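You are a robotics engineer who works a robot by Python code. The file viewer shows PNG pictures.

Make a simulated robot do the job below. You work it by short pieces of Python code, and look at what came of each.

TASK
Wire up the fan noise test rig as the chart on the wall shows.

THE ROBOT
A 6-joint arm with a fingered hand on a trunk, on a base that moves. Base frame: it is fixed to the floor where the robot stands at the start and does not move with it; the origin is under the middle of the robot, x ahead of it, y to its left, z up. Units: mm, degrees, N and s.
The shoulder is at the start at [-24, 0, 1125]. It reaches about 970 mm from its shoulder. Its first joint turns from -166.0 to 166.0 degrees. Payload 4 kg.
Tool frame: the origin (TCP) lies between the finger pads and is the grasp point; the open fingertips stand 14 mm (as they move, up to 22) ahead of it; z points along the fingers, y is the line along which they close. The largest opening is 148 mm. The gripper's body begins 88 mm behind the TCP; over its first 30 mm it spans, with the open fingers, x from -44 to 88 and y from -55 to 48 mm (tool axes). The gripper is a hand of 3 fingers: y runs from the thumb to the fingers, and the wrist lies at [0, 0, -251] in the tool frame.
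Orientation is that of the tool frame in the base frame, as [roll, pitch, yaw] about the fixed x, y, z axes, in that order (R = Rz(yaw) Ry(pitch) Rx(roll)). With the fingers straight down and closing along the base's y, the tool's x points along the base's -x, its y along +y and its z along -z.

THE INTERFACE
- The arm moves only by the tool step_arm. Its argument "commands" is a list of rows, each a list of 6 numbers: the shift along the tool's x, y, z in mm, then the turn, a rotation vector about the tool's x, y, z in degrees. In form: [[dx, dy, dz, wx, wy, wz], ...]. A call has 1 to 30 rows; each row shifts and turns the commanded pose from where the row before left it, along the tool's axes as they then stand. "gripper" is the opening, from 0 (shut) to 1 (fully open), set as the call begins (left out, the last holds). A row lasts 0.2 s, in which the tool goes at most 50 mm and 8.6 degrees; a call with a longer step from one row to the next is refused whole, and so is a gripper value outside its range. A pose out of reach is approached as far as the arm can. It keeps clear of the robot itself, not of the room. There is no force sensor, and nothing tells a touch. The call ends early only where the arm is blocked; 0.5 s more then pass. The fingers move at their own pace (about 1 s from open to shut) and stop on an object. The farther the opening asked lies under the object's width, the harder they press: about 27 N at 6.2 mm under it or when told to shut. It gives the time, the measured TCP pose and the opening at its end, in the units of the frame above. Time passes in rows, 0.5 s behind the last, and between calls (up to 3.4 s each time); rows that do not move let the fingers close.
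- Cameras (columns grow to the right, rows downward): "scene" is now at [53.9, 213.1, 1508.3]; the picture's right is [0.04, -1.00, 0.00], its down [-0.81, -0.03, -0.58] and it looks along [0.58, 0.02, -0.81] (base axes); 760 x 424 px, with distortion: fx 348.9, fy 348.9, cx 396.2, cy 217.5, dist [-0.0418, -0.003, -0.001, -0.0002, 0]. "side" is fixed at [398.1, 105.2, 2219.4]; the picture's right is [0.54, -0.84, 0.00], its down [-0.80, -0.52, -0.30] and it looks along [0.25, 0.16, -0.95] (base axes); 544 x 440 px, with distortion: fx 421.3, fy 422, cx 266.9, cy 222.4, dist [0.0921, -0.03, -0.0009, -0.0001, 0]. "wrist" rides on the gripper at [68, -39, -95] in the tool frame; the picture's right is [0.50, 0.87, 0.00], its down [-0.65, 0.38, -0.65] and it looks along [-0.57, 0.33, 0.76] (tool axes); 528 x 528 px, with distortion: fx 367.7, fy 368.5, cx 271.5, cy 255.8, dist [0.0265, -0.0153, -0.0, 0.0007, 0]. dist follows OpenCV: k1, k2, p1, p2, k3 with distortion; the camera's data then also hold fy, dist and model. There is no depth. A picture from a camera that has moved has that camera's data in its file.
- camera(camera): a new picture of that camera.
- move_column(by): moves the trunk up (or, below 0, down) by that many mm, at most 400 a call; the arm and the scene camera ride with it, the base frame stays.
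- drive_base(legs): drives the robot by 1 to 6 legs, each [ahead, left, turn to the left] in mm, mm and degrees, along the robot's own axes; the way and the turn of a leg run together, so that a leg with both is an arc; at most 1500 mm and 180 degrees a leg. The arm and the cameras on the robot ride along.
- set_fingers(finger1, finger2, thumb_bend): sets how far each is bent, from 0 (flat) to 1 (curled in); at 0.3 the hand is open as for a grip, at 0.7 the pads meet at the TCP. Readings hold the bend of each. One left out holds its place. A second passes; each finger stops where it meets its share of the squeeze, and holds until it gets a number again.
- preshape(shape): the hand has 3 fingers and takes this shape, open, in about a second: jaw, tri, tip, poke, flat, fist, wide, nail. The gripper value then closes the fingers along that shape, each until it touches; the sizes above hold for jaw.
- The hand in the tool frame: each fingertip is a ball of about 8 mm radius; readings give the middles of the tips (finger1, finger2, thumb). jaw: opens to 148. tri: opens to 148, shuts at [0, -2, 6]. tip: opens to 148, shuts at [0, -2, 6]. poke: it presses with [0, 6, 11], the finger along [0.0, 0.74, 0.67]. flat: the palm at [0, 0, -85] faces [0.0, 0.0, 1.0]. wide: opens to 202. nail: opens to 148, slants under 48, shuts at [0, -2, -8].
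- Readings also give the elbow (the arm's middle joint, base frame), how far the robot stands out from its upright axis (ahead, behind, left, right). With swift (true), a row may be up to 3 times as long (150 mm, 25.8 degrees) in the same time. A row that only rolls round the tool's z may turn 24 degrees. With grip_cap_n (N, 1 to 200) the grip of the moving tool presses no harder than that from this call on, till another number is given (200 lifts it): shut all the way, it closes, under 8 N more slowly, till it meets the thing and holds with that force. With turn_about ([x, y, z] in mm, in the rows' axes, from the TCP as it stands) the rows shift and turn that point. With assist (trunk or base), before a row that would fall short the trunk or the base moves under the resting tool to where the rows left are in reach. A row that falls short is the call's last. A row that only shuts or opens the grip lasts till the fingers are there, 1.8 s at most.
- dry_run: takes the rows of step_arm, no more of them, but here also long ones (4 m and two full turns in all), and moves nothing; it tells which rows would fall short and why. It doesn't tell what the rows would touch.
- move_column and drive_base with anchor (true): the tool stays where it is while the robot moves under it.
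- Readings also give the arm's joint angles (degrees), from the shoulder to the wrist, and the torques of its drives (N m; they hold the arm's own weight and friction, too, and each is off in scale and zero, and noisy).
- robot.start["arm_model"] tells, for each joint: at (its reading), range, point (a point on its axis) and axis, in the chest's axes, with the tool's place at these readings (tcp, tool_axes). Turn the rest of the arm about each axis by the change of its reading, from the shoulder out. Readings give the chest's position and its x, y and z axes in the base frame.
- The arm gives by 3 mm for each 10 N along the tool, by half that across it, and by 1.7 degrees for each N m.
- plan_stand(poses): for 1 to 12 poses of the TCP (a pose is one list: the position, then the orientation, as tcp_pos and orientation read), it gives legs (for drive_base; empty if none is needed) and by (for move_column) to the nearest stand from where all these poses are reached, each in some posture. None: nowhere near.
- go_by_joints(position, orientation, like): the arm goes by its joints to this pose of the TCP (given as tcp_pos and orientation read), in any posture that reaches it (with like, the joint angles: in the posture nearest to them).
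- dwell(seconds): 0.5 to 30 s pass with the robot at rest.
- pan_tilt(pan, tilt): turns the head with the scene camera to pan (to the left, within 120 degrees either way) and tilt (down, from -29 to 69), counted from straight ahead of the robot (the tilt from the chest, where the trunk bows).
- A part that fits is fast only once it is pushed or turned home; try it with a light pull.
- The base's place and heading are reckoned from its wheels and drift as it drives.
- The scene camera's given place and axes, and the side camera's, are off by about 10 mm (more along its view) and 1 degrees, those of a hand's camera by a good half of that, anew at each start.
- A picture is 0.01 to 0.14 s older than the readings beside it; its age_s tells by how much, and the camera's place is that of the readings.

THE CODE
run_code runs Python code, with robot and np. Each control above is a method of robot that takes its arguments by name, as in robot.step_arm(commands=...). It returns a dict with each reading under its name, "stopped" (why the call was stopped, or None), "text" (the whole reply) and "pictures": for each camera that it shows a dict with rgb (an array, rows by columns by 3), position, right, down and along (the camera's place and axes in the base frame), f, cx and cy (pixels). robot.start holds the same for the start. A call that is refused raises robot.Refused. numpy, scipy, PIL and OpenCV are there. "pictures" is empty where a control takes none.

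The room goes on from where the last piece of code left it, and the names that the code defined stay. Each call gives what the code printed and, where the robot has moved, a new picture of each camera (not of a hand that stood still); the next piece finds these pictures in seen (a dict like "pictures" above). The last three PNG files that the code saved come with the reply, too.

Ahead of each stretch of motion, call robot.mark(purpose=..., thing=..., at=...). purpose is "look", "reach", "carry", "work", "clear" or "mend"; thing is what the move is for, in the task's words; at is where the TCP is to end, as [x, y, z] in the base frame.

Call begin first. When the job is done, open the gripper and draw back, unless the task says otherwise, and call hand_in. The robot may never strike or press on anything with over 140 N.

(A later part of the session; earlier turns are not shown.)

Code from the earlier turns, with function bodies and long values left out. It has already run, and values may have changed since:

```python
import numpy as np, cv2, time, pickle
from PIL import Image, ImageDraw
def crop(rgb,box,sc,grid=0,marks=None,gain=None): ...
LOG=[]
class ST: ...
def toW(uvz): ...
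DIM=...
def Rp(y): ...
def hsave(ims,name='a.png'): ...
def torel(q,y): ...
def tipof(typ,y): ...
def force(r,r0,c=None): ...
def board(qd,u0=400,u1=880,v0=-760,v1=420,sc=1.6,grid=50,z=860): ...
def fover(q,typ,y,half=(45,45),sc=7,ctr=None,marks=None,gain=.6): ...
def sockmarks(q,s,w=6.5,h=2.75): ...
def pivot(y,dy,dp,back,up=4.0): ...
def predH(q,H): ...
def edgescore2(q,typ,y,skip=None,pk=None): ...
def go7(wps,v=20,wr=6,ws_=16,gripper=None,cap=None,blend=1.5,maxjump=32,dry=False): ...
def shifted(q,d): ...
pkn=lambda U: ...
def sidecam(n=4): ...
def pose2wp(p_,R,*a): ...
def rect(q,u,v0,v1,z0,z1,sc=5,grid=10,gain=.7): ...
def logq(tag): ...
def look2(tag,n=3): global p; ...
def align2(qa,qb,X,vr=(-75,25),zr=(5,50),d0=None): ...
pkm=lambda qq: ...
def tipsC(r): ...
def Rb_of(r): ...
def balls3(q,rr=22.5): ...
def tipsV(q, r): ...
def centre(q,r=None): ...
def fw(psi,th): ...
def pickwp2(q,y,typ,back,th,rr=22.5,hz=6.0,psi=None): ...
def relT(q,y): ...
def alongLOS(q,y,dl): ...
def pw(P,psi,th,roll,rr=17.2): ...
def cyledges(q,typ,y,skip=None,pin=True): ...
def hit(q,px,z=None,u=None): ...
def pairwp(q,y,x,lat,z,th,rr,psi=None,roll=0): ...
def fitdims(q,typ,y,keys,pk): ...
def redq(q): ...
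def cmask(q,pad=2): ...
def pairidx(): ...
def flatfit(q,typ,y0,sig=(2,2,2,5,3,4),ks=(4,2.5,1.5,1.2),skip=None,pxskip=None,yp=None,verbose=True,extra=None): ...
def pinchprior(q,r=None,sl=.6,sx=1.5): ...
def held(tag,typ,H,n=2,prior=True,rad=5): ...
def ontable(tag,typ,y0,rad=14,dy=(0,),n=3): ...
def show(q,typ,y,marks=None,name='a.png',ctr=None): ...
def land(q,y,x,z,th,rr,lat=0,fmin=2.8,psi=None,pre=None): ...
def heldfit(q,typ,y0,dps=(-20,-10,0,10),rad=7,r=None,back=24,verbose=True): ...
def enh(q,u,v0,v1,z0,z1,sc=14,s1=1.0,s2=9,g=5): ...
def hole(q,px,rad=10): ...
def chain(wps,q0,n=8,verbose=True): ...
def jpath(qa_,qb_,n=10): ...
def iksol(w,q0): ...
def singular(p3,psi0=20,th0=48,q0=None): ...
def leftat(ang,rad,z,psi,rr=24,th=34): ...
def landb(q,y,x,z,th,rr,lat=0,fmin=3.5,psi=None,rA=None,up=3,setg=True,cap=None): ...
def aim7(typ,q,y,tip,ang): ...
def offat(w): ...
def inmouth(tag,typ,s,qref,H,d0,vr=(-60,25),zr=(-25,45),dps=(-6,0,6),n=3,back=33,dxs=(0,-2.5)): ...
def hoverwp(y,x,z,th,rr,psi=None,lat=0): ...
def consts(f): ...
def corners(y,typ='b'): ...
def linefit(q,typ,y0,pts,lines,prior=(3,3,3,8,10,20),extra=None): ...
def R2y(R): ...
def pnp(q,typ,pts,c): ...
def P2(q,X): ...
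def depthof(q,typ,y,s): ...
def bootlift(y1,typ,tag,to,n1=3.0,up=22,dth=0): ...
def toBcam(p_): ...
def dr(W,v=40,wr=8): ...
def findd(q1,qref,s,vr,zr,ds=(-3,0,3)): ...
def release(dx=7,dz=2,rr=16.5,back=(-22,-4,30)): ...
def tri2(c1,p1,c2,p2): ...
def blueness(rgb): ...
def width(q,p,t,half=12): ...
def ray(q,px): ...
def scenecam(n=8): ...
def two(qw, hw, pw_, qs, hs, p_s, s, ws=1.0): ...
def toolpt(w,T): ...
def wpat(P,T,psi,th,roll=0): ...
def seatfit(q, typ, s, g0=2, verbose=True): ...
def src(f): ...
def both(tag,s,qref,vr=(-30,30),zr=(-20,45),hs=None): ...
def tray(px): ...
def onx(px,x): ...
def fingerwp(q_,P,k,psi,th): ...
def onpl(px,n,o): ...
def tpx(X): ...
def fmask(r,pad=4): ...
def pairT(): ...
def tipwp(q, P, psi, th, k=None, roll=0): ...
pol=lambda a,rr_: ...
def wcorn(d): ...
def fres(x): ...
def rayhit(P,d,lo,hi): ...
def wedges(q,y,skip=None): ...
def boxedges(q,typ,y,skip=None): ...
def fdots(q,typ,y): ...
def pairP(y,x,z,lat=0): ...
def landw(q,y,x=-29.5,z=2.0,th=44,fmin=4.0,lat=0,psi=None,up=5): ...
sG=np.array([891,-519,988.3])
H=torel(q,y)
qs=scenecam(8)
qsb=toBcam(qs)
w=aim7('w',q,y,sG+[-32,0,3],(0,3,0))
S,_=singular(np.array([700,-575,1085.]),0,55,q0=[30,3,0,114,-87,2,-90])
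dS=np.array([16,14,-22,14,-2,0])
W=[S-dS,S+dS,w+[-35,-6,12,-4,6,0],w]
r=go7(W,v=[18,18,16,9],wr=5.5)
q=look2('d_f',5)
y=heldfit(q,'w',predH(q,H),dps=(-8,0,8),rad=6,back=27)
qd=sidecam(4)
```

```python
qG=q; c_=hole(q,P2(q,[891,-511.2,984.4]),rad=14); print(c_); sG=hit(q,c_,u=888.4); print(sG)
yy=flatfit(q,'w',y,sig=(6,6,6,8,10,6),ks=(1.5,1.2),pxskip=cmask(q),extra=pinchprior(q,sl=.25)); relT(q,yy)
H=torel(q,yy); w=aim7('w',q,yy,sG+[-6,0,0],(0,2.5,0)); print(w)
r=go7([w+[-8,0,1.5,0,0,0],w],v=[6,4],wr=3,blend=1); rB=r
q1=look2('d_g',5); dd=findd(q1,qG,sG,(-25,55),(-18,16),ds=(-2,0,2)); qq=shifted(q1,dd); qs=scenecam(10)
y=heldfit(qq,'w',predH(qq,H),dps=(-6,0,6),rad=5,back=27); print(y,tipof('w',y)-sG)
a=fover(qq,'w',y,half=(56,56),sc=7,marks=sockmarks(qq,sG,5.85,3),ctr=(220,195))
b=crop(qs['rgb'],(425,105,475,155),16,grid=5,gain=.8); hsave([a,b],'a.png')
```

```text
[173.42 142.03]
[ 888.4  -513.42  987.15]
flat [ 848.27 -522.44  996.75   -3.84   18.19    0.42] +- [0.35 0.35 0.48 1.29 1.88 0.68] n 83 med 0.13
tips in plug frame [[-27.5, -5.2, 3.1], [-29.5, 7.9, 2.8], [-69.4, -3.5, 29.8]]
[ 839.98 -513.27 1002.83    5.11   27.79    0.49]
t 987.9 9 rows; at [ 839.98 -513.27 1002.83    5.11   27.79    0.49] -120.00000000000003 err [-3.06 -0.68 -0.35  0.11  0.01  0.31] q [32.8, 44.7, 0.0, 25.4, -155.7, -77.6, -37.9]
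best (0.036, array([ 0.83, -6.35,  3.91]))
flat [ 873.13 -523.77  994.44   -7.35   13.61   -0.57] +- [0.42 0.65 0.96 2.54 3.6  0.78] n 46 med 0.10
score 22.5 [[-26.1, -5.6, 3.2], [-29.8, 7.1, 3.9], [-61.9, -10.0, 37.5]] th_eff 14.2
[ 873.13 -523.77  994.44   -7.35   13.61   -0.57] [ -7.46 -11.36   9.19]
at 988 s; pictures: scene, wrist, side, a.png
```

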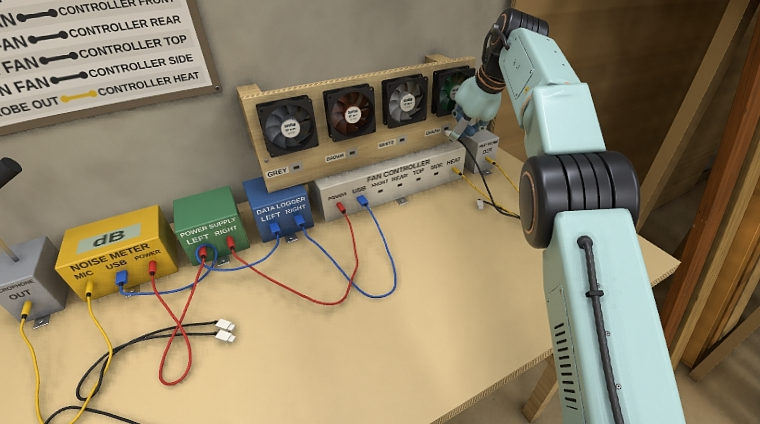

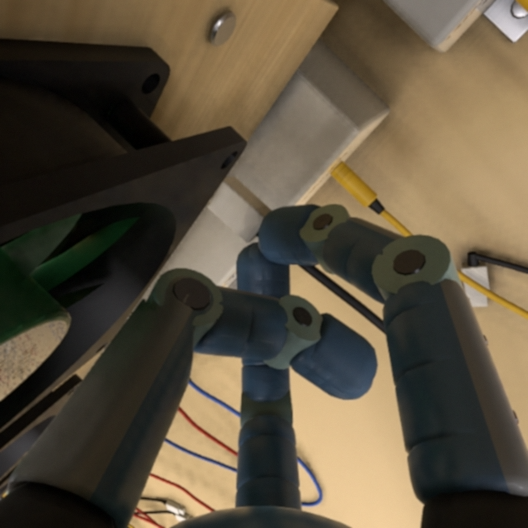

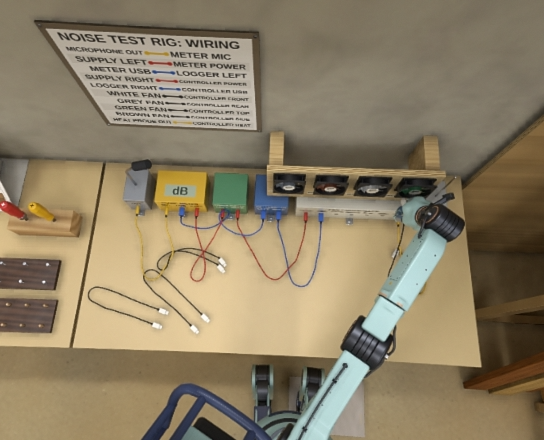

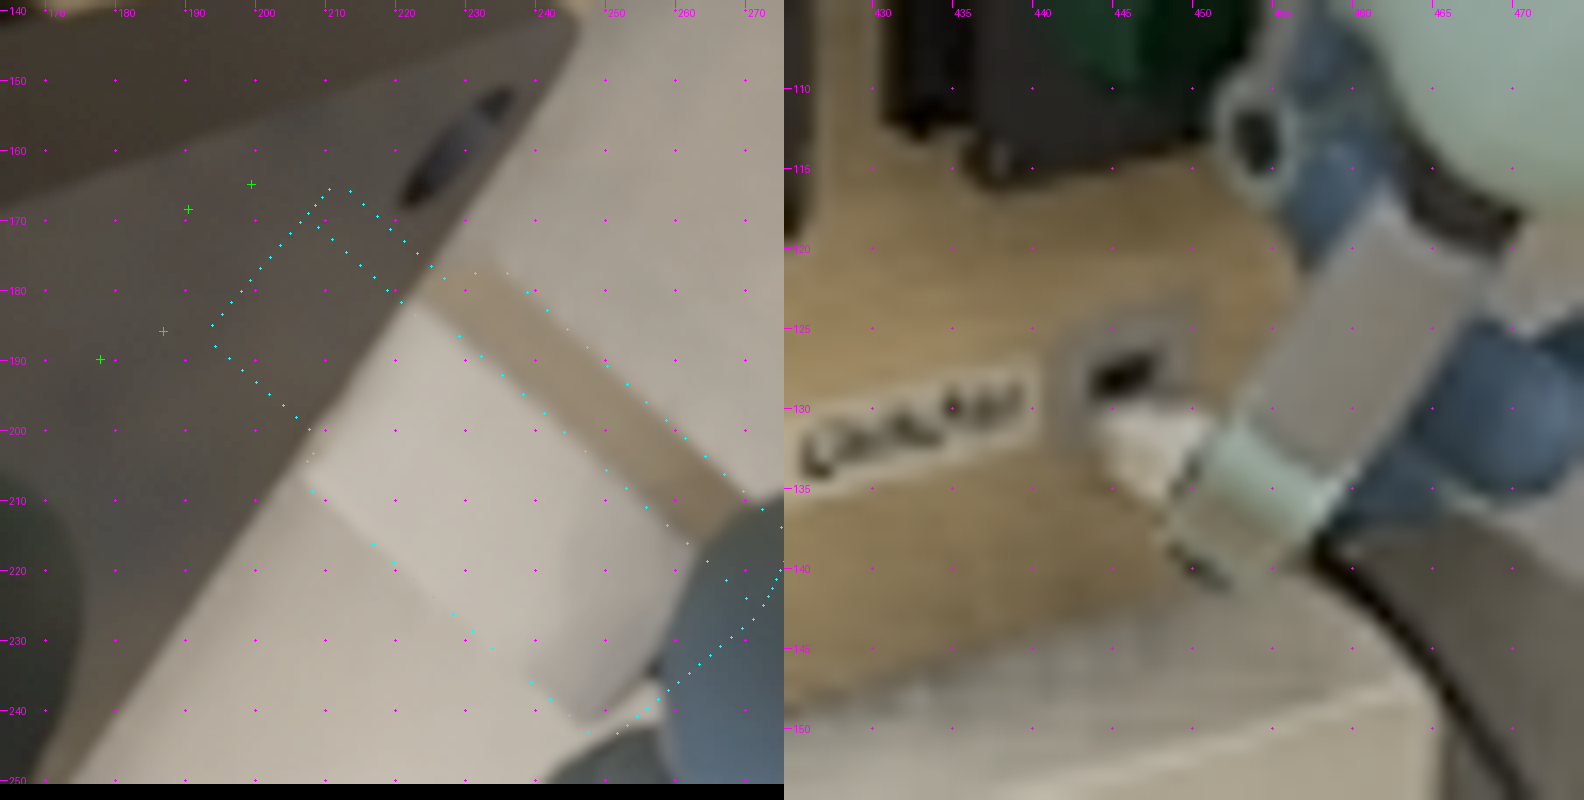

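```python
print(force(ST.r,rB)[0], q1['position'])
qsb=toBcam(qs); hs=hole(qs,(445.6,127.9),rad=3); print(hs, P2(qsb,sG)); osG=hs-P2(qsb,sG)
def wdraw(im,qc,y,off,box,sc,col):
    C=wcorn([DIM['w'][k] for k in ('L','W','H','Lp','Wp','Hp')]); d=ImageDraw.Draw(im)
    px={k:(P2(qc,y[:3]+Rp(y)@v)+off-box[:2]+.5)*sc for k,v in C.items()}
    for a,b in [('FLT','FRT'),('FRT','RRT'),('RRT','RLT'),('RLT','FLT'),('FLT','FLB'),('FLB','RLB'),('RLB','RLT'),('TLT','TRT'),('TRT','NRT'),('TLT','NLT'),('TLT','TLB'),('TLB','NLB')]:
        d.line([tuple(px[a]),tuple(px[b])],fill=col,width=1)
    return im
yb=predH(q1,H); print(yb,tipof('w',yb)-sG)
box=np.array([438,121,460,143]); ims=[]
for dl in (0,4,8):
    ims.append(wdraw(crop(qs['rgb'],tuple(box),28,grid=5,gain=1.0),qsb,alongLOS(q1,yb,dl),osG,box,28,(255,0,0))); print(tipof('w',alongLOS(q1,yb,dl))-sG)
hsave(ims,'a.png')
```

```text
[0. 0. 0.] [ 841.61 -592.07 1101.26]
[445.79 128.08] [447.31 123.93]
[ 873.13 -514.35  985.7    -0.07    2.28    0.45] [-7.18 -0.95 -1.13]
[-7.18 -0.95 -1.13]
[-6.62  1.26 -4.42]
[-6.07  3.46 -7.71]
at 988 s; pictures: a.png
```

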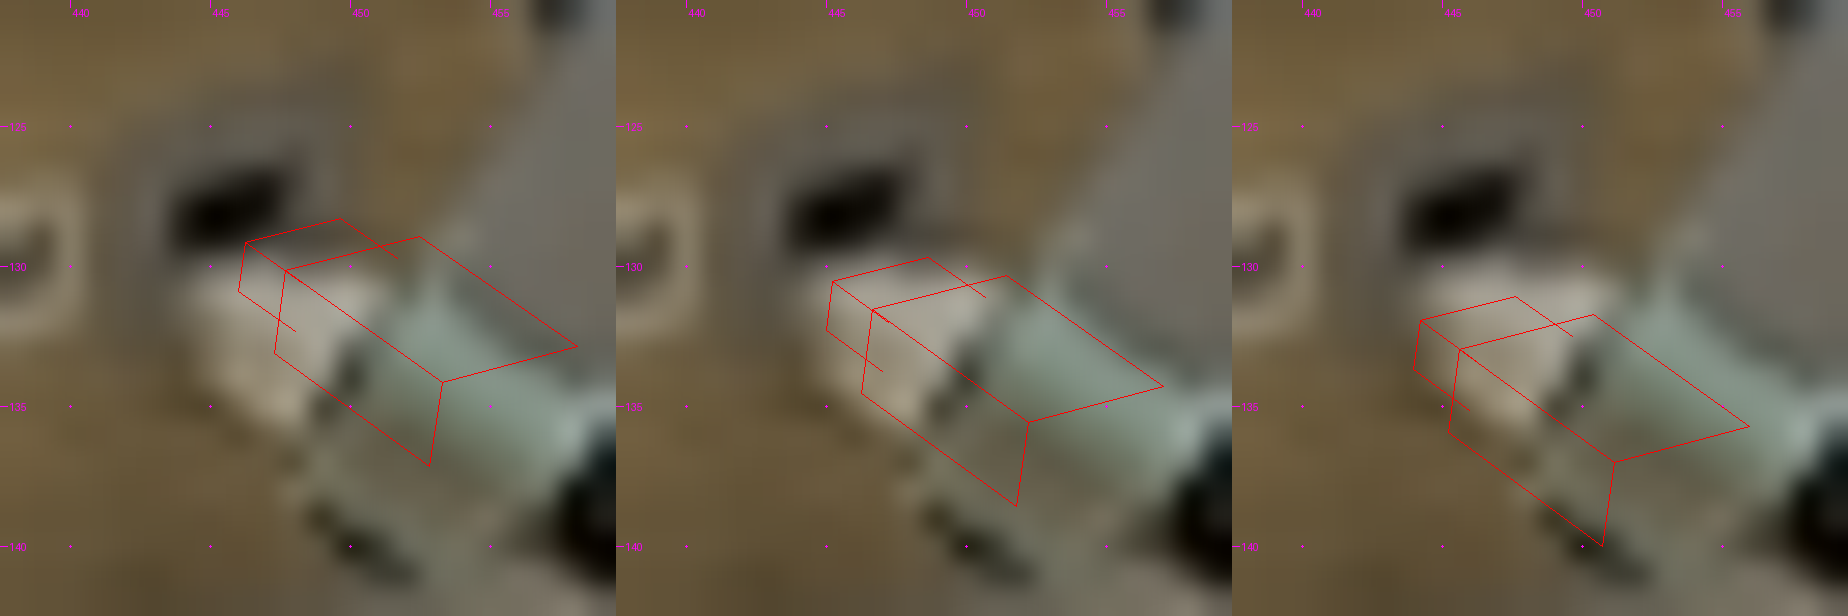

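```python
D0=dict(DIM['w']); Lf=[l for l in LOG if l['tag']=='d_f'][-1]; r_now=ST.r
def scalew(k):
    for key in ('L','W','H','Lp','Wp','Hp'): DIM['w'][key]=D0[key]*k
ims=[]; Hs={}
for k in (1.015,1.03,1.045):
    scalew(k); y0=pivot(yy,2,-5,27,0)
    for it in range(3): y0=flatfit(qG,'w',y0,sig=(6,6,6,8,10,6),ks=(2,1.5,1.2),pxskip=cmask(qG),extra=pinchprior(qG,Lf['r'],sl=1.0,sx=3),verbose=False)
    Hs[k]=torel(qG,y0); yb=predH(q1,Hs[k]); print(k,yb[3:],tipof('w',yb)-sG,np.round((tipsV(qG,Lf['r'])[:2]-y0[:3])@Rp(y0),1).tolist(),edgescore2(qG,'w',y0,None,cmask(qG)))
    ims.append(wdraw(crop(qs['rgb'],tuple(box),28,grid=5,gain=1.0),qsb,yb,osG,box,28,(255,0,0)))
hsave(ims,'a.png')
```

```text
1.015 [ 2.26 -1.1   0.26] [-6.64  0.38 -3.08] [[-28.3, -5.0, 2.9], [-29.8, 8.1, 2.5]] 40.651054
1.03 [ 2.8  -2.06  0.37] [-6.01  1.7  -5.05] [[-29.0, -6.0, 4.2], [-30.4, 7.2, 3.8]] 41.00654
1.045 [ 3.26 -2.71  0.1 ] [-5.45  2.87 -6.78] [[-29.7, -6.8, 5.5], [-31.0, 6.3, 5.1]] 40.87019
at 988 s; pictures: a.png
```

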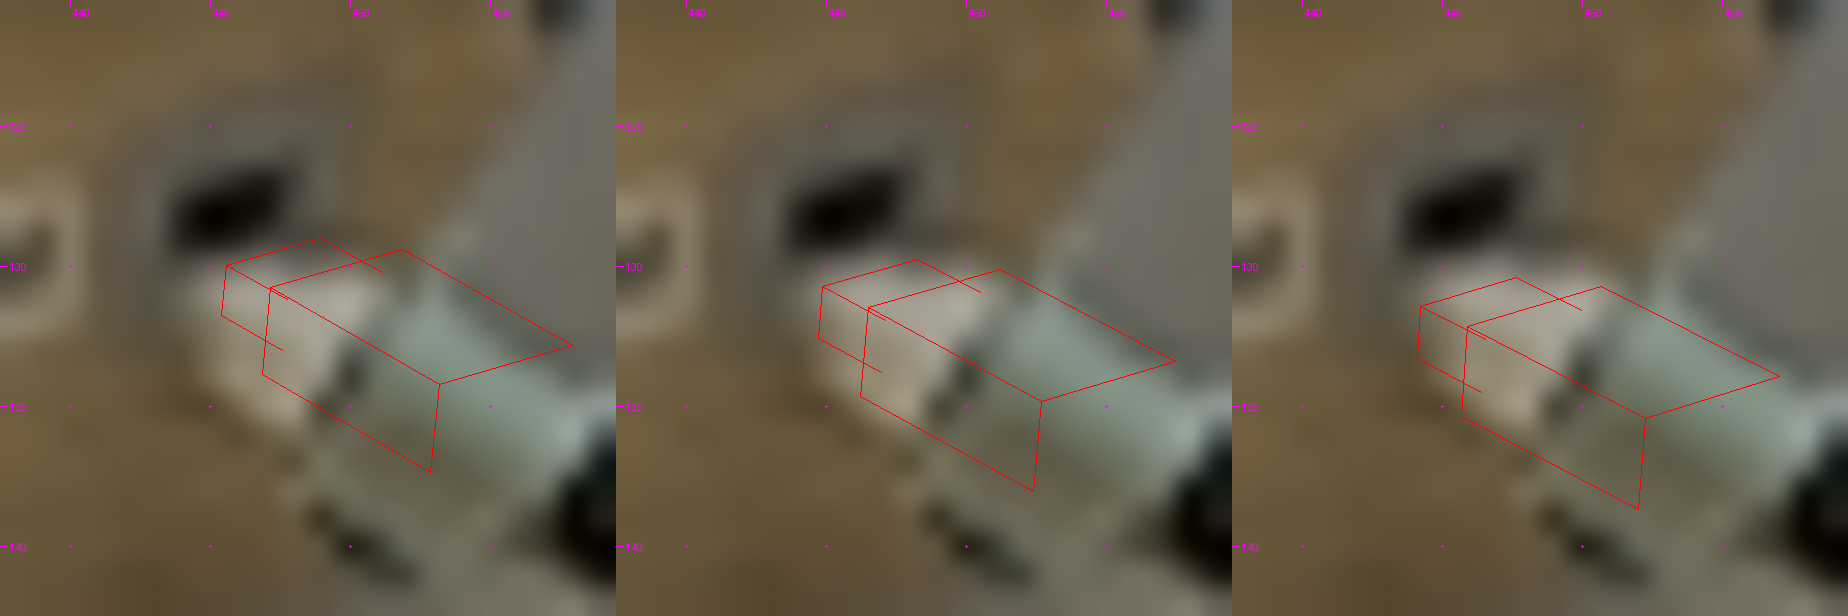

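```python
scalew(1.033); y0=pivot(yy,2,-5,27,0)
for it in range(3): y0=flatfit(qG,'w',y0,sig=(6,6,6,8,10,6),ks=(2,1.5,1.2),pxskip=cmask(qG),extra=pinchprior(qG,Lf['r'],sl=1.0,sx=3),verbose=False)
H=torel(qG,y0); yb=predH(q1,H); print(yb)
w=aim7('w',q1,yb,sG+[-6.5,-0.5,0],(0,9,0)); print(w)
r=go7([w],v=4,wr=3); rB=r
def fanlook(tag,s,qref,H,box,vr=(-14,55),zr=(-16,12),hs=None,dps=(-5,0,5)):
    q1=look2(tag,5); y1=heldfit(q1,'w',predH(q1,H),dps=dps,rad=5,back=27); qs=scenecam(10)
    c=np.round(P2(q1,tipof('w',y1))).astype(int)
    a=crop(q1['rgb'],(c[0]-45,c[1]-45,c[0]+65,c[1]+65),7,grid=10,gain=.8,marks=sockmarks(q1,s,5.85,3))
    qsb=toBcam(qs); b=wdraw(crop(qs['rgb'],tuple(box),32,grid=5,gain=1.0),qsb,y1,hs-P2(qsb,s),box,32,(255,0,0)); hsave([a,b],'a.png')
    print('tip-socket',tipof('w',y1)-s); return q1,y1,qs
hsG=hs.copy(); q1,y1,qs=fanlook('d_h',sG,qG,H,box,hs=hsG)
```

```text
[ 874.14 -511.94  982.11    2.93   -2.37    0.32]
[ 833.08 -513.93  998.46    2.25   39.15   -0.3 ]
t 989.3 5 rows; at [ 833.08 -513.93  998.46    2.25   39.15   -0.3 ] -120.00000000000003 err [-3.77  0.48  1.24 -0.13  0.05  0.1 ] q [34.5, 30.1, 0.0, 58.4, -143.2, -52.5, -51.0]
flat [ 869.07 -512.98  986.89   -1.74   11.18   -0.17] +- [0.26 0.3  0.42 0.89 1.37 0.56] n 84 med 0.04
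score 36.5 [[-28.6, -5.9, 3.9], [-28.9, 6.9, 3.8], [-71.6, -3.4, 28.7]] th_eff 28.0
tip-socket [-11.13   0.19   1.36]
at 989 s; pictures: scene, wrist, side, a.png
```

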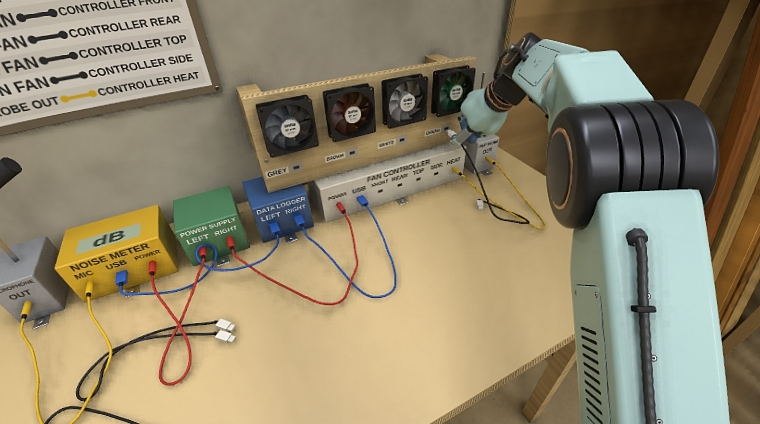

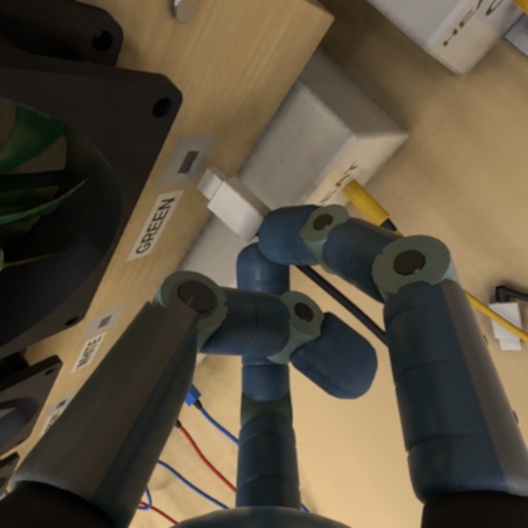

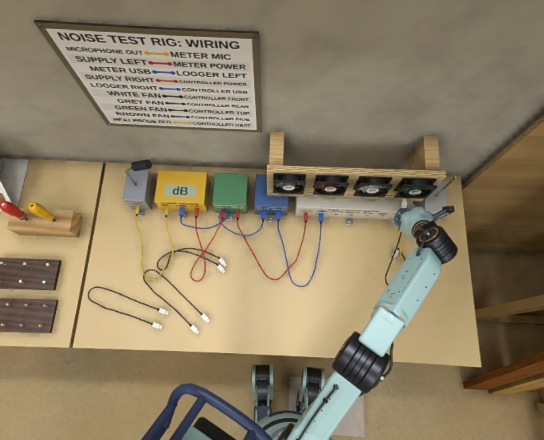

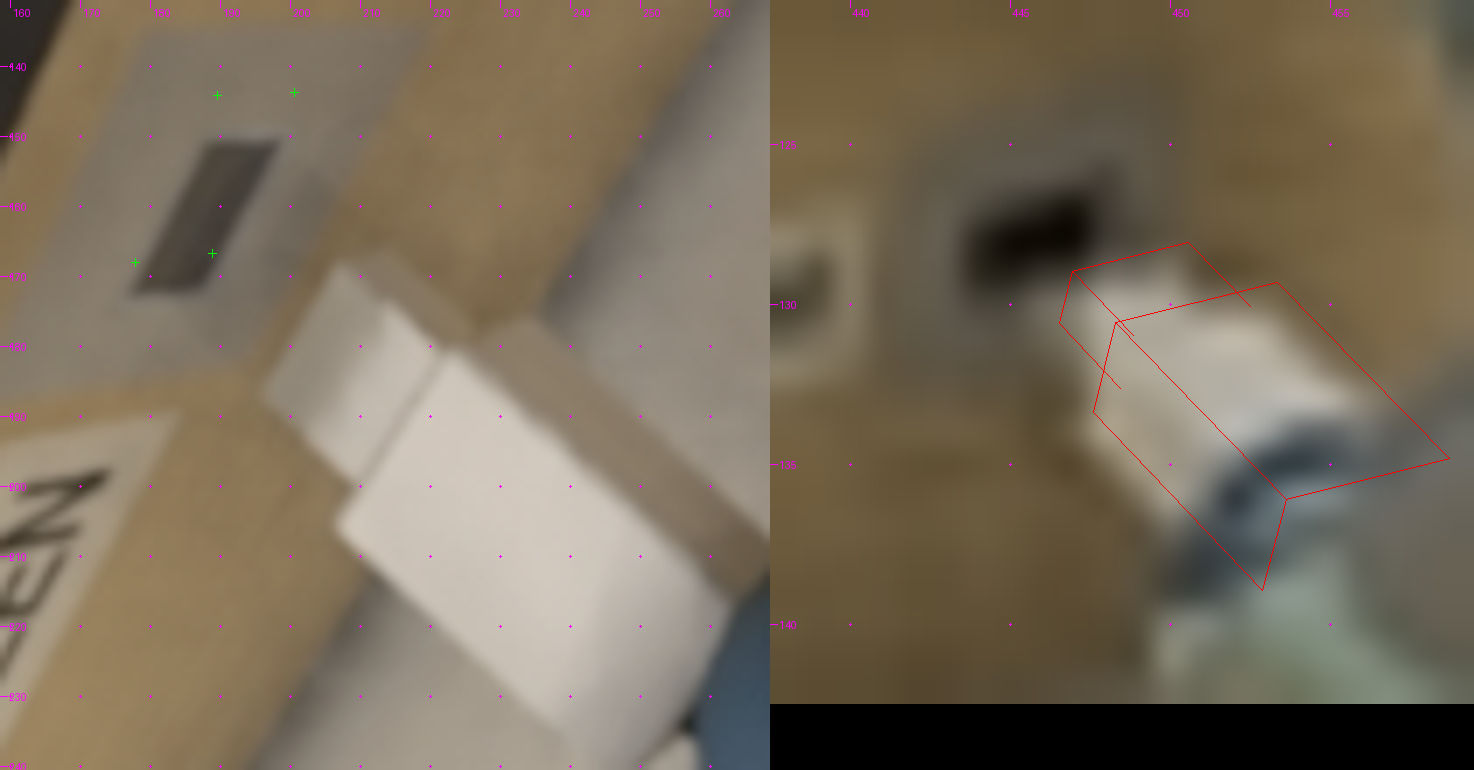

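```python
def quadc(q,px,rad=16):
    g=cv2.GaussianBlur(q['rgb'].astype(np.float32).mean(2),(0,0),.6); x,y=int(round(px[0])),int(round(px[1])); W=g[y-rad:y+rad+1,x-rad:x+rad+1]
    lo=np.median(W[rad-2:rad+3,rad-2:rad+3]); bg=np.median(W); m=(W<(lo+bg)/2).astype(np.uint8); n,lab=cv2.connectedComponents(m); mm=lab==lab[rad,rad]
    yy_,xx_=np.mgrid[-rad:rad+1,-rad:rad+1]; return np.array([x+xx_[mm].mean(),y+yy_[mm].mean()]),mm.sum()
hw,ar=quadc(q1,(188,161)); print(hw,ar)
cG,aG=quadc(qG,(173.4,142)); print(cG,aG)
for u_ in (884,886,888.4,891):
    a_=hit(qG,cG,u=u_); b_=hit(q1,hw,u=u_)
    ar_=lambda q_,s_: cv2.contourArea(sockmarks(q_,s_,5.85,3)[[0,1,3,2]].astype(np.float32))
    print(u_,a_,b_-a_,aG/ar_(qG,a_),ar/ar_(q1,b_))
qsb=toBcam(qs); tp=tipof('w',y1)
for dsh in ((-0.5,0.6),(-0.7,0.4),(-0.3,0.4)):
    e=two(q1,hw,P2(q1,tp),qsb,hsG,P2(qsb,tp)+hsG-P2(qsb,sG)+dsh,sG)
```

```text
[187.87 161.72] 212
[173.4  142.09] 228
884 [ 884.   -516.77  991.76] [0.   2.   0.58] 0.8732702894700605 0.8054168597102633
886 [ 886.   -515.23  989.66] [ 0.    2.46 -0.11] 0.907663944919507 0.8494118810982899
888.4 [ 888.4  -513.38  987.15] [ 0.    3.   -0.93] 0.9498134913598119 0.9037474925601408
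891 [ 891.   -511.38  984.42] [ 0.    3.6  -1.83] 0.9965519858638996 0.9645076977952959
[-8.77 -0.34 -1.21] res [ 0.   0.  -0.1 -0.1] anchor [-1.3  5.8] [-1.5  4.1]
[-8.69 -0.28 -1.22] res [-0.2 -0.   0.5  0.6] anchor [-1.3  5.8] [-1.5  4.1]
[-9.08 -0.69 -0.7 ] res [-0. -0.  0.  0.] anchor [-1.3  5.8] [-1.5  4.1]
at 989 s; pictures: none, as the robot has not moved
```

```python
H=torel(q1,y1)
r=go7([ST.w+[6.3,0.4,1.0,0,0,0]],v=2.5); rB=r
def fanlook(tag,s,H,box,hs,dps=(-4,0,4),hw0=None):
    q1=look2(tag,5); y1=heldfit(q1,'w',predH(q1,H),dps=dps,rad=4,back=27); qs=scenecam(10)
    c=np.round(P2(q1,tipof('w',y1))).astype(int)
    a=fover(q1,'w',y1,half=(50,50),sc=8,ctr=c+[12,10],marks=sockmarks(q1,s,5.85,3),gain=.8)
    qsb=toBcam(qs); b=wdraw(crop(qs['rgb'],tuple(box),32,grid=5,gain=1.0),qsb,y1,hs-P2(qsb,s),box,32,(255,0,0)); hsave([a,b],'a.png')
    print('tip-socket',tipof('w',y1)-s); return q1,y1,qs
sG1=tp-np.array([-8.8,-0.4,-1.1]); print(sG1); qG1=q1
q1,y1,qs=fanlook('d_i',sG1,H,box,hsG)
```

```text
t 990.4 4 rows; at [ 839.38 -513.53  999.46    2.25   39.15   -0.3 ] -120.00000000000003 err [-1.77  1.08  1.16 -0.03 -0.15  0.1 ] q [34.0, 31.2, 0.0, 56.1, -144.1, -53.2, -49.6]
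[ 886.07 -512.83  989.61]
flat [ 875.42 -514.72  989.26   -2.38   12.03   -0.08] +- [0.24 0.28 0.39 0.9  1.36 0.56] n 88 med 0.06
score 37.0 [[-28.9, -5.8, 3.8], [-29.4, 7.0, 3.6], [-71.6, -3.8, 29.3]] th_eff 27.1
tip-socket [-2.48 -2.23  1.39]
at 991 s; pictures: scene, wrist, side, a.png
```

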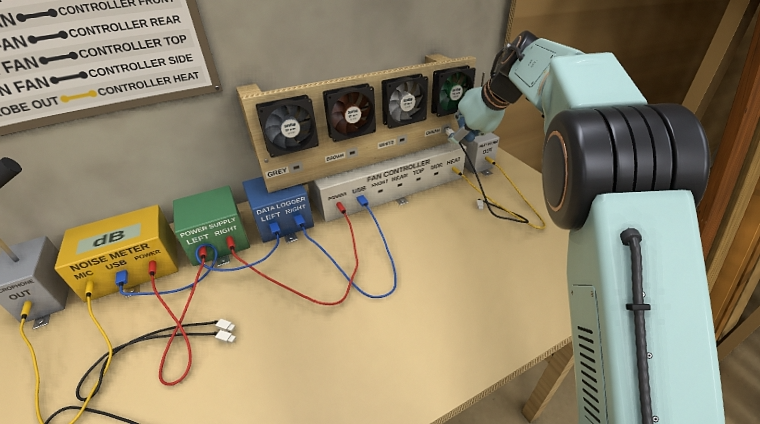

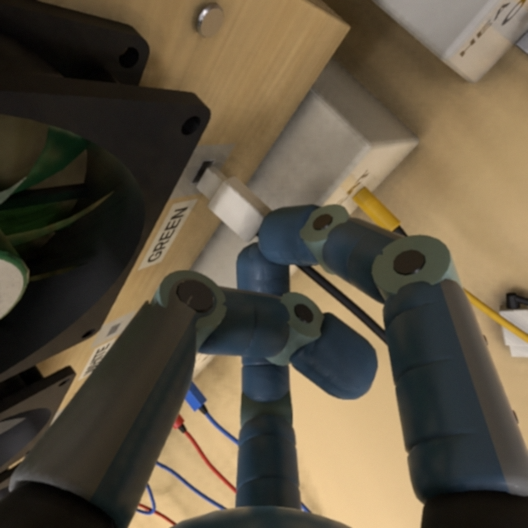

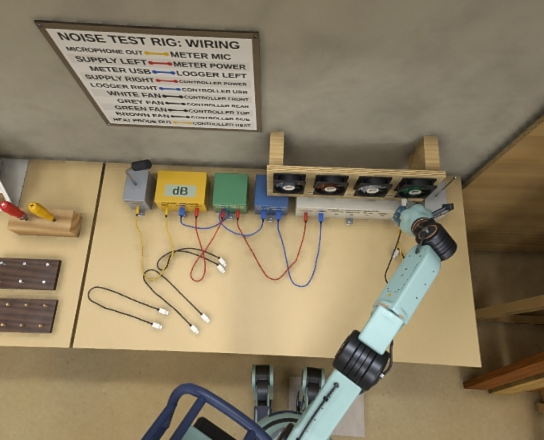

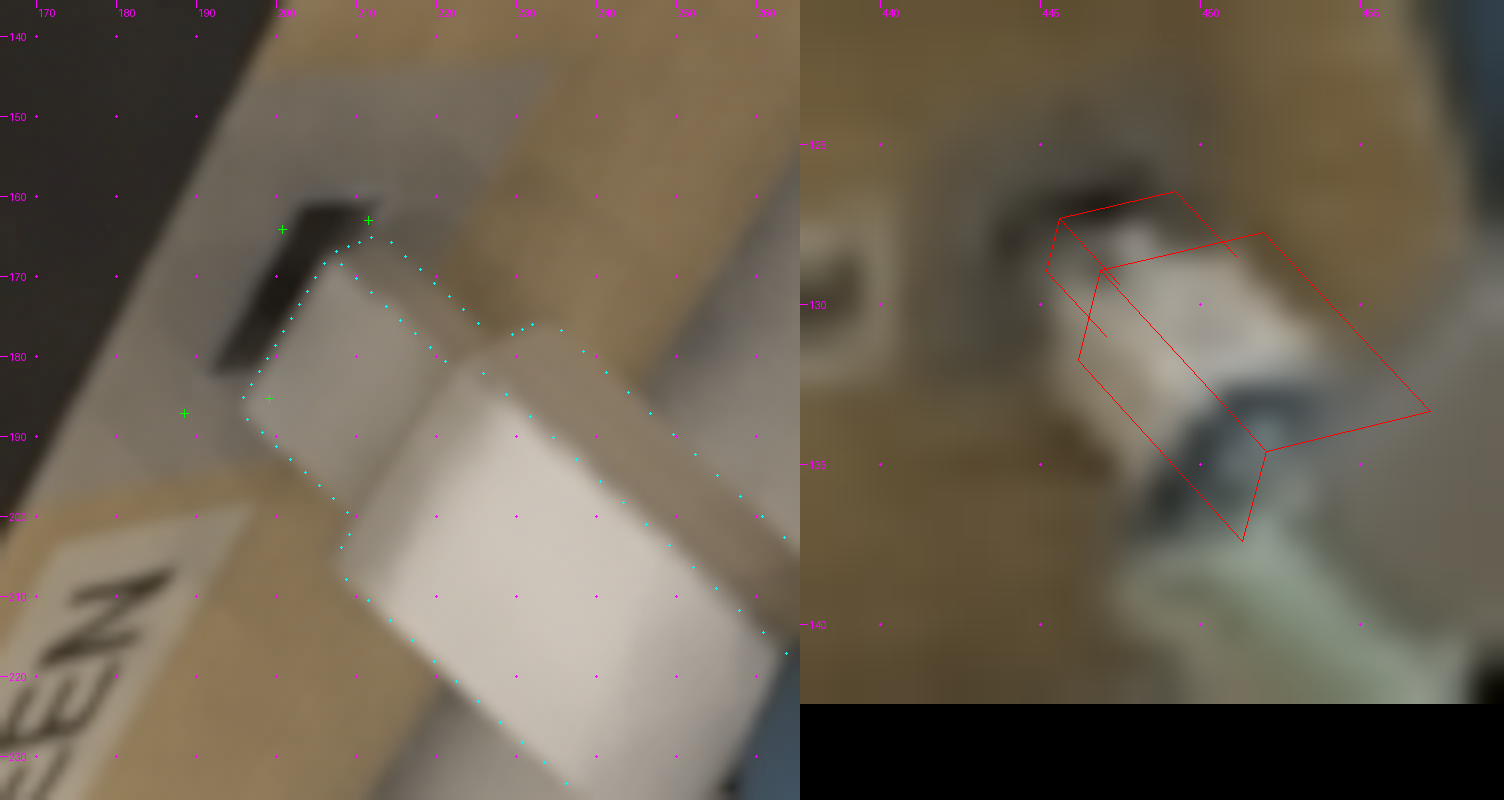

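```python
qsb=toBcam(qs); tp=tipof('w',y1)
for dsh in ((-1.0,0.6),(-0.8,0.4),(-1.0,0.3)):
    e=two(q1,(202.7,171.4),P2(q1,tp),qsb,hsG,P2(qsb,tp)+hsG-P2(qsb,sG1)+dsh,sG1)
print(P2(q1,tp), [np.round(P2(q1,tp+d_)-P2(q1,tp),2) for d_ in np.eye(3)], [np.round(P2(qsb,tp+d_)-P2(qsb,tp),2) for d_ in np.eye(3)])
```

```text
[-1.78  0.47  0.6 ] res [ 0.2  0.  -0.4 -0.5] anchor [ 2.7 -3.8] [-2.   4.7]
[-2.08  0.11  1.1 ] res [ 0.2  0.  -0.4 -0.5] anchor [ 2.7 -3.8] [-2.   4.7]
[-1.95  0.25  0.96] res [-0. -0.  0.  0.] anchor [ 2.7 -3.8] [-2.   4.7]
[203.84 175.58] [array([-1.62, -1.79]), array([-1.08,  1.97]), array([-1.81,  0.26])] [array([-0.25, -0.16]), array([-0.34,  0.09]), array([ 0.04, -0.4 ])]
at 991 s; pictures: none, as the robot has not moved
```

```python
H=torel(q1,y1); sG1=tp-np.array([-1.95,0.3,0.8])
robot.mark(purpose="work", thing=ST.thing, at=list(np.round(toW(ST.w[:3]+[14,0,6]),0)))
r=go7([ST.w+[0.8,-0.2,-0.6,0,0,0],ST.w+[5.0,-0.2,-0.6,0,0,0]],v=1.6,blend=.5,cap=18); print(force(r,rB)[0],r['fingertips'][:2])
q1,y1,qs=fanlook('d_j',sG1,H,box,hsG,dps=(-6,0,6))
```

```text
t 991.6 5 rows; at [ 844.38 -513.73  998.86    2.25   39.15   -0.3 ] -120.00000000000003 err [-3.38 -0.28  0.46 -0.03 -0.15  0.2 ] q [33.9, 32.2, 0.0, 54.3, -144.5, -53.8, -48.9]
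[ 2.29 -0.2   1.37] [[5.8, 1.5, 1.1], [-7.7, 2.3, 1.7]]
flat [ 879.74 -513.29  986.79    1.85    7.01   -0.14] +- [0.28 0.34 0.47 0.93 1.46 0.59] n 82 med 0.21
score 33.8 [[-28.9, -5.2, 3.3], [-29.4, 8.3, 2.4], [-72.4, 0.4, 25.3]] th_eff 32.1
tip-socket [ 2.5   2.34 -2.39]
at 992 s; pictures: scene, wrist, side, a.png
```

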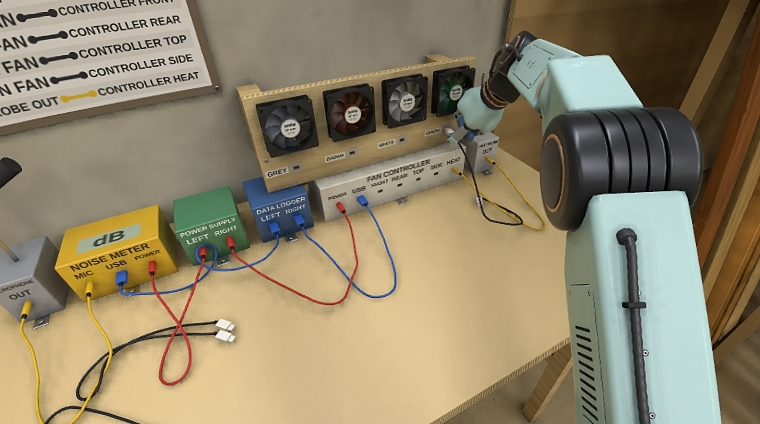

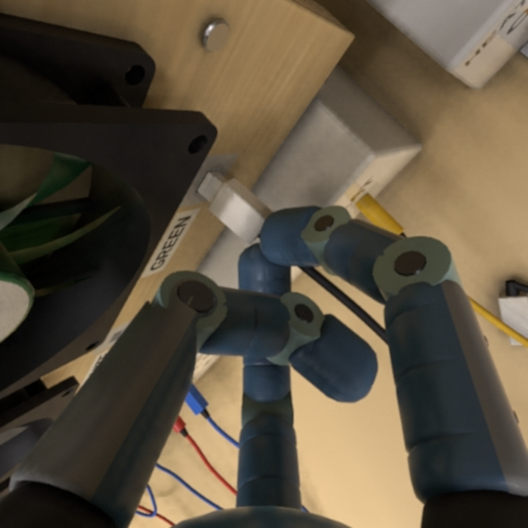

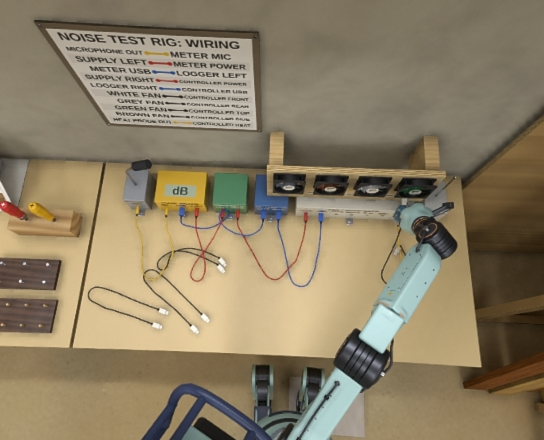

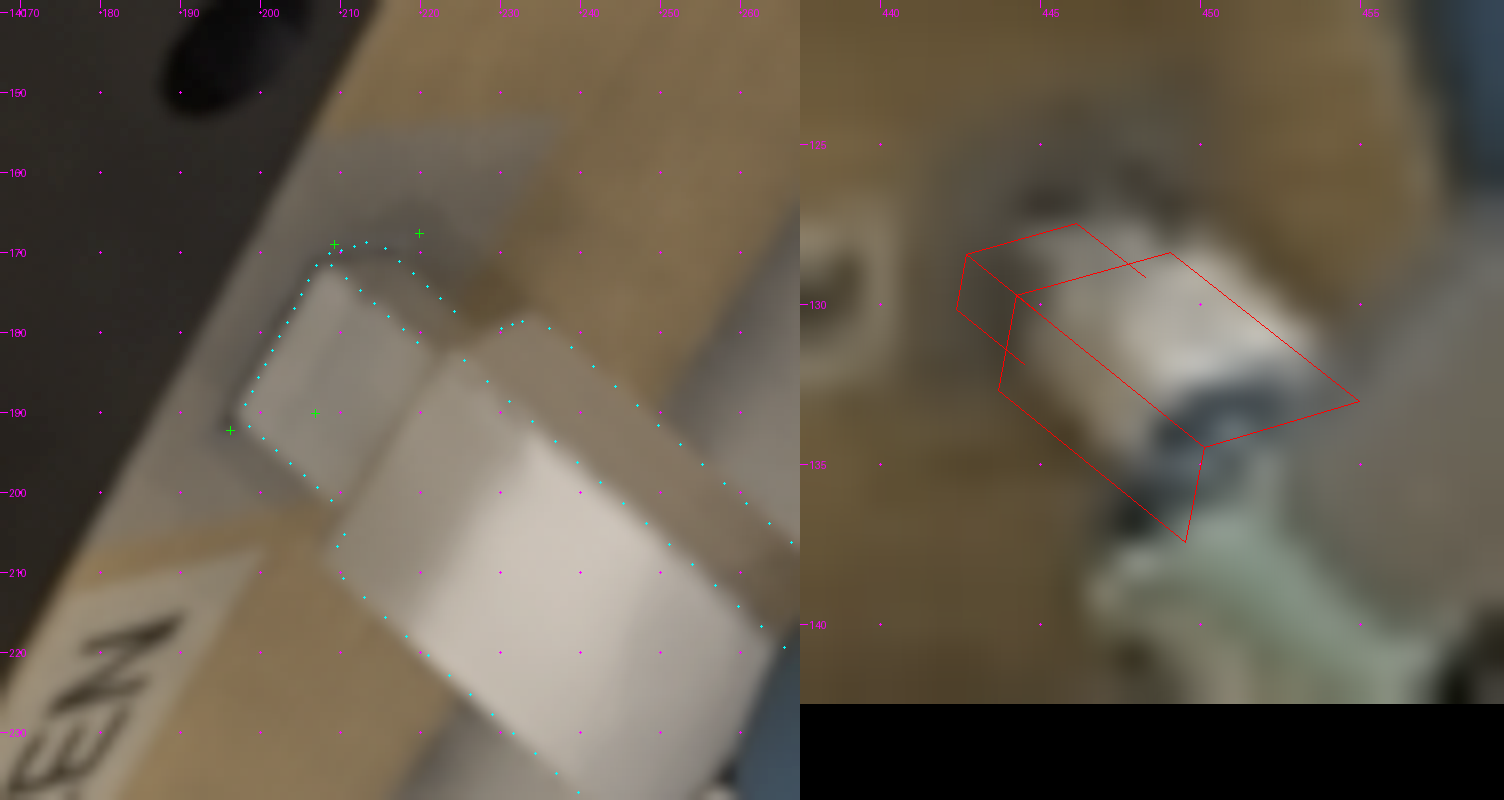

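```python
q2=look2('d_k',10); Li=[l for l in LOG if l['tag']=='d_i'][-1]
def enh2(rgb,box,sc,lo=2,hi=98):
    a=rgb[box[1]:box[3],box[0]:box[2]].astype(np.float32); l_,h_=np.percentile(a,[lo,hi]); b=np.clip((rgb.astype(np.float32)-l_)/(h_-l_),0,1)*255
    return crop(b.astype(np.uint8),box,sc,grid=5,gain=1.0)
hsave([enh2(Li['pics']['wrist']['rgb'],(180,138,245,208),13,8,85),enh2(q2['rgb'],(184,148,249,218),13,12,85)],'a.png')
```

```text
at 992 s; pictures: a.png
```

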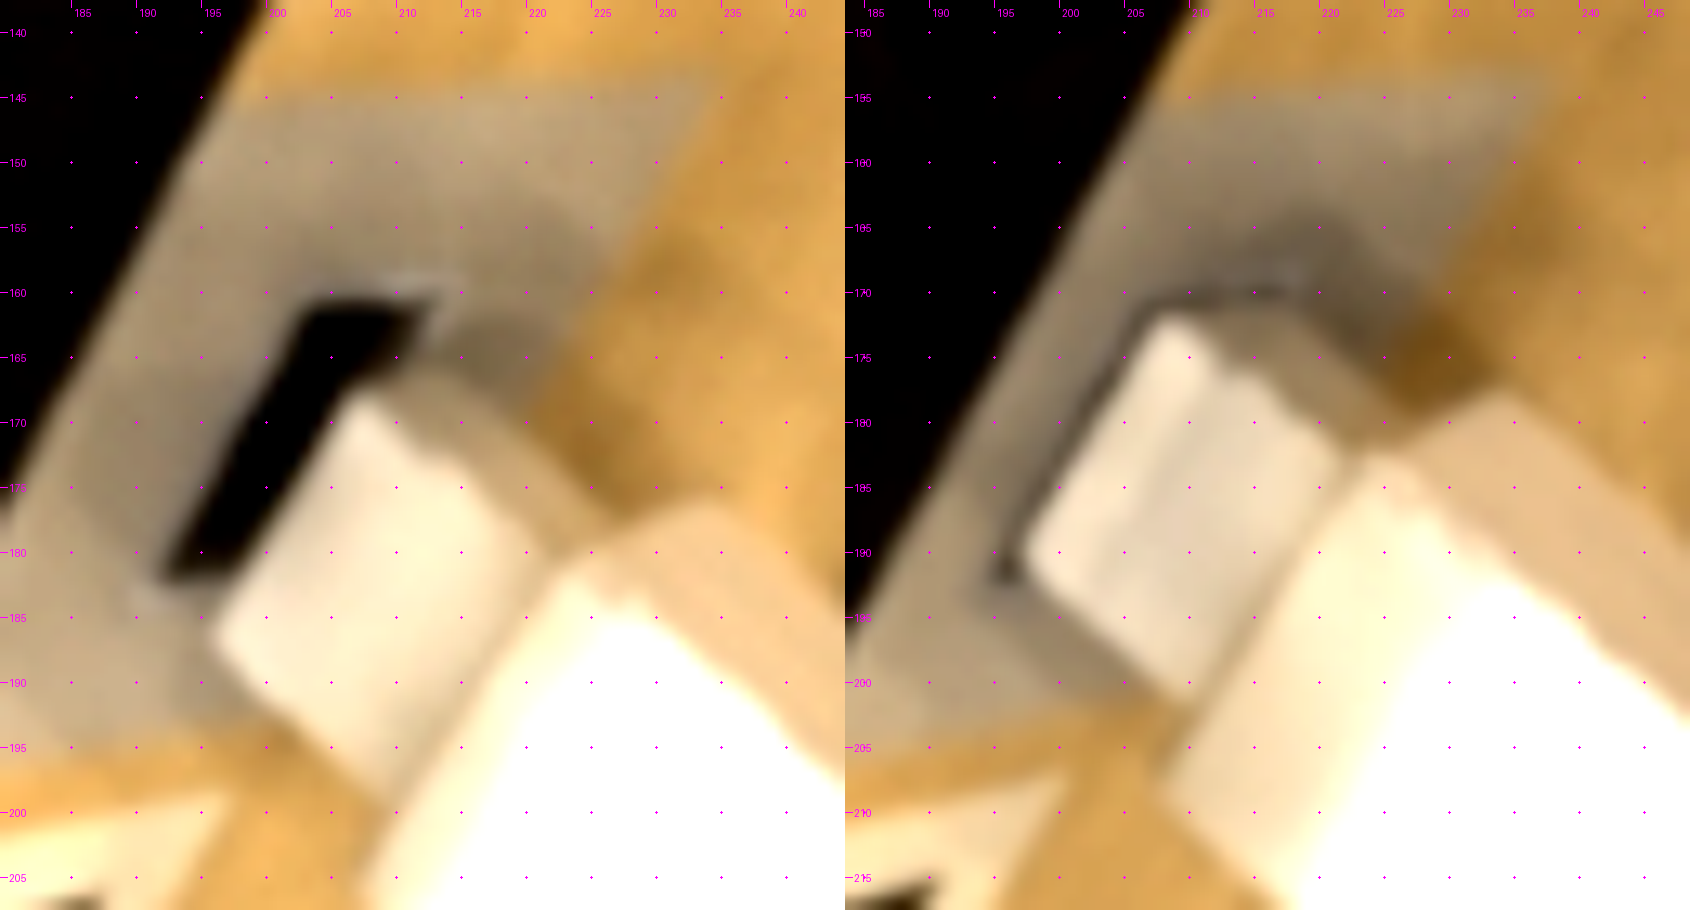

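```python
w0=ST.w.copy()
r=go7([w0+[1.3,0,2.6,0,0,0],w0+[3.5,0,5.2,0,0,0]],v=1.5,blend=.5); print(force(r,rB)[0],r['fingertips'][:2])
q2=look2('d_l',8); qs=scenecam(8)
hsave([enh2(q2['rgb'],(180,140,290,260),7,5,97),crop(qs['rgb'],(436,116,466,146),26,grid=5,gain=.9)],'a.png')
y2=heldfit(q2,'w',pivot(predH(q2,H),0,-9,29,3),dps=(-5,0,5),rad=4,back=27)
```

```text
t 993.7 6 rows; at [ 847.88 -513.73 1004.06    2.25   39.15   -0.3 ] -120.00000000000003 err [-5.23 -0.45 -1.93 -0.03 -0.25  0.2 ] q [33.8, 32.7, 0.0, 52.6, -145.2, -54.8, -47.9]
[ 6.77 -1.04  1.49] [[5.0, 3.7, 0.5], [-7.2, 3.5, 2.0]]
flat [ 880.73 -511.79  985.7     4.59   -2.9    -0.36] +- [0.25 0.35 0.5  0.7  1.07 0.59] n 81 med 0.22
score 35.6 [[-30.4, -3.8, 2.3], [-28.7, 8.4, 1.4], [-75.7, 2.5, 18.3]] th_eff 42.1
at 994 s; pictures: scene, wrist, side, a.png
```

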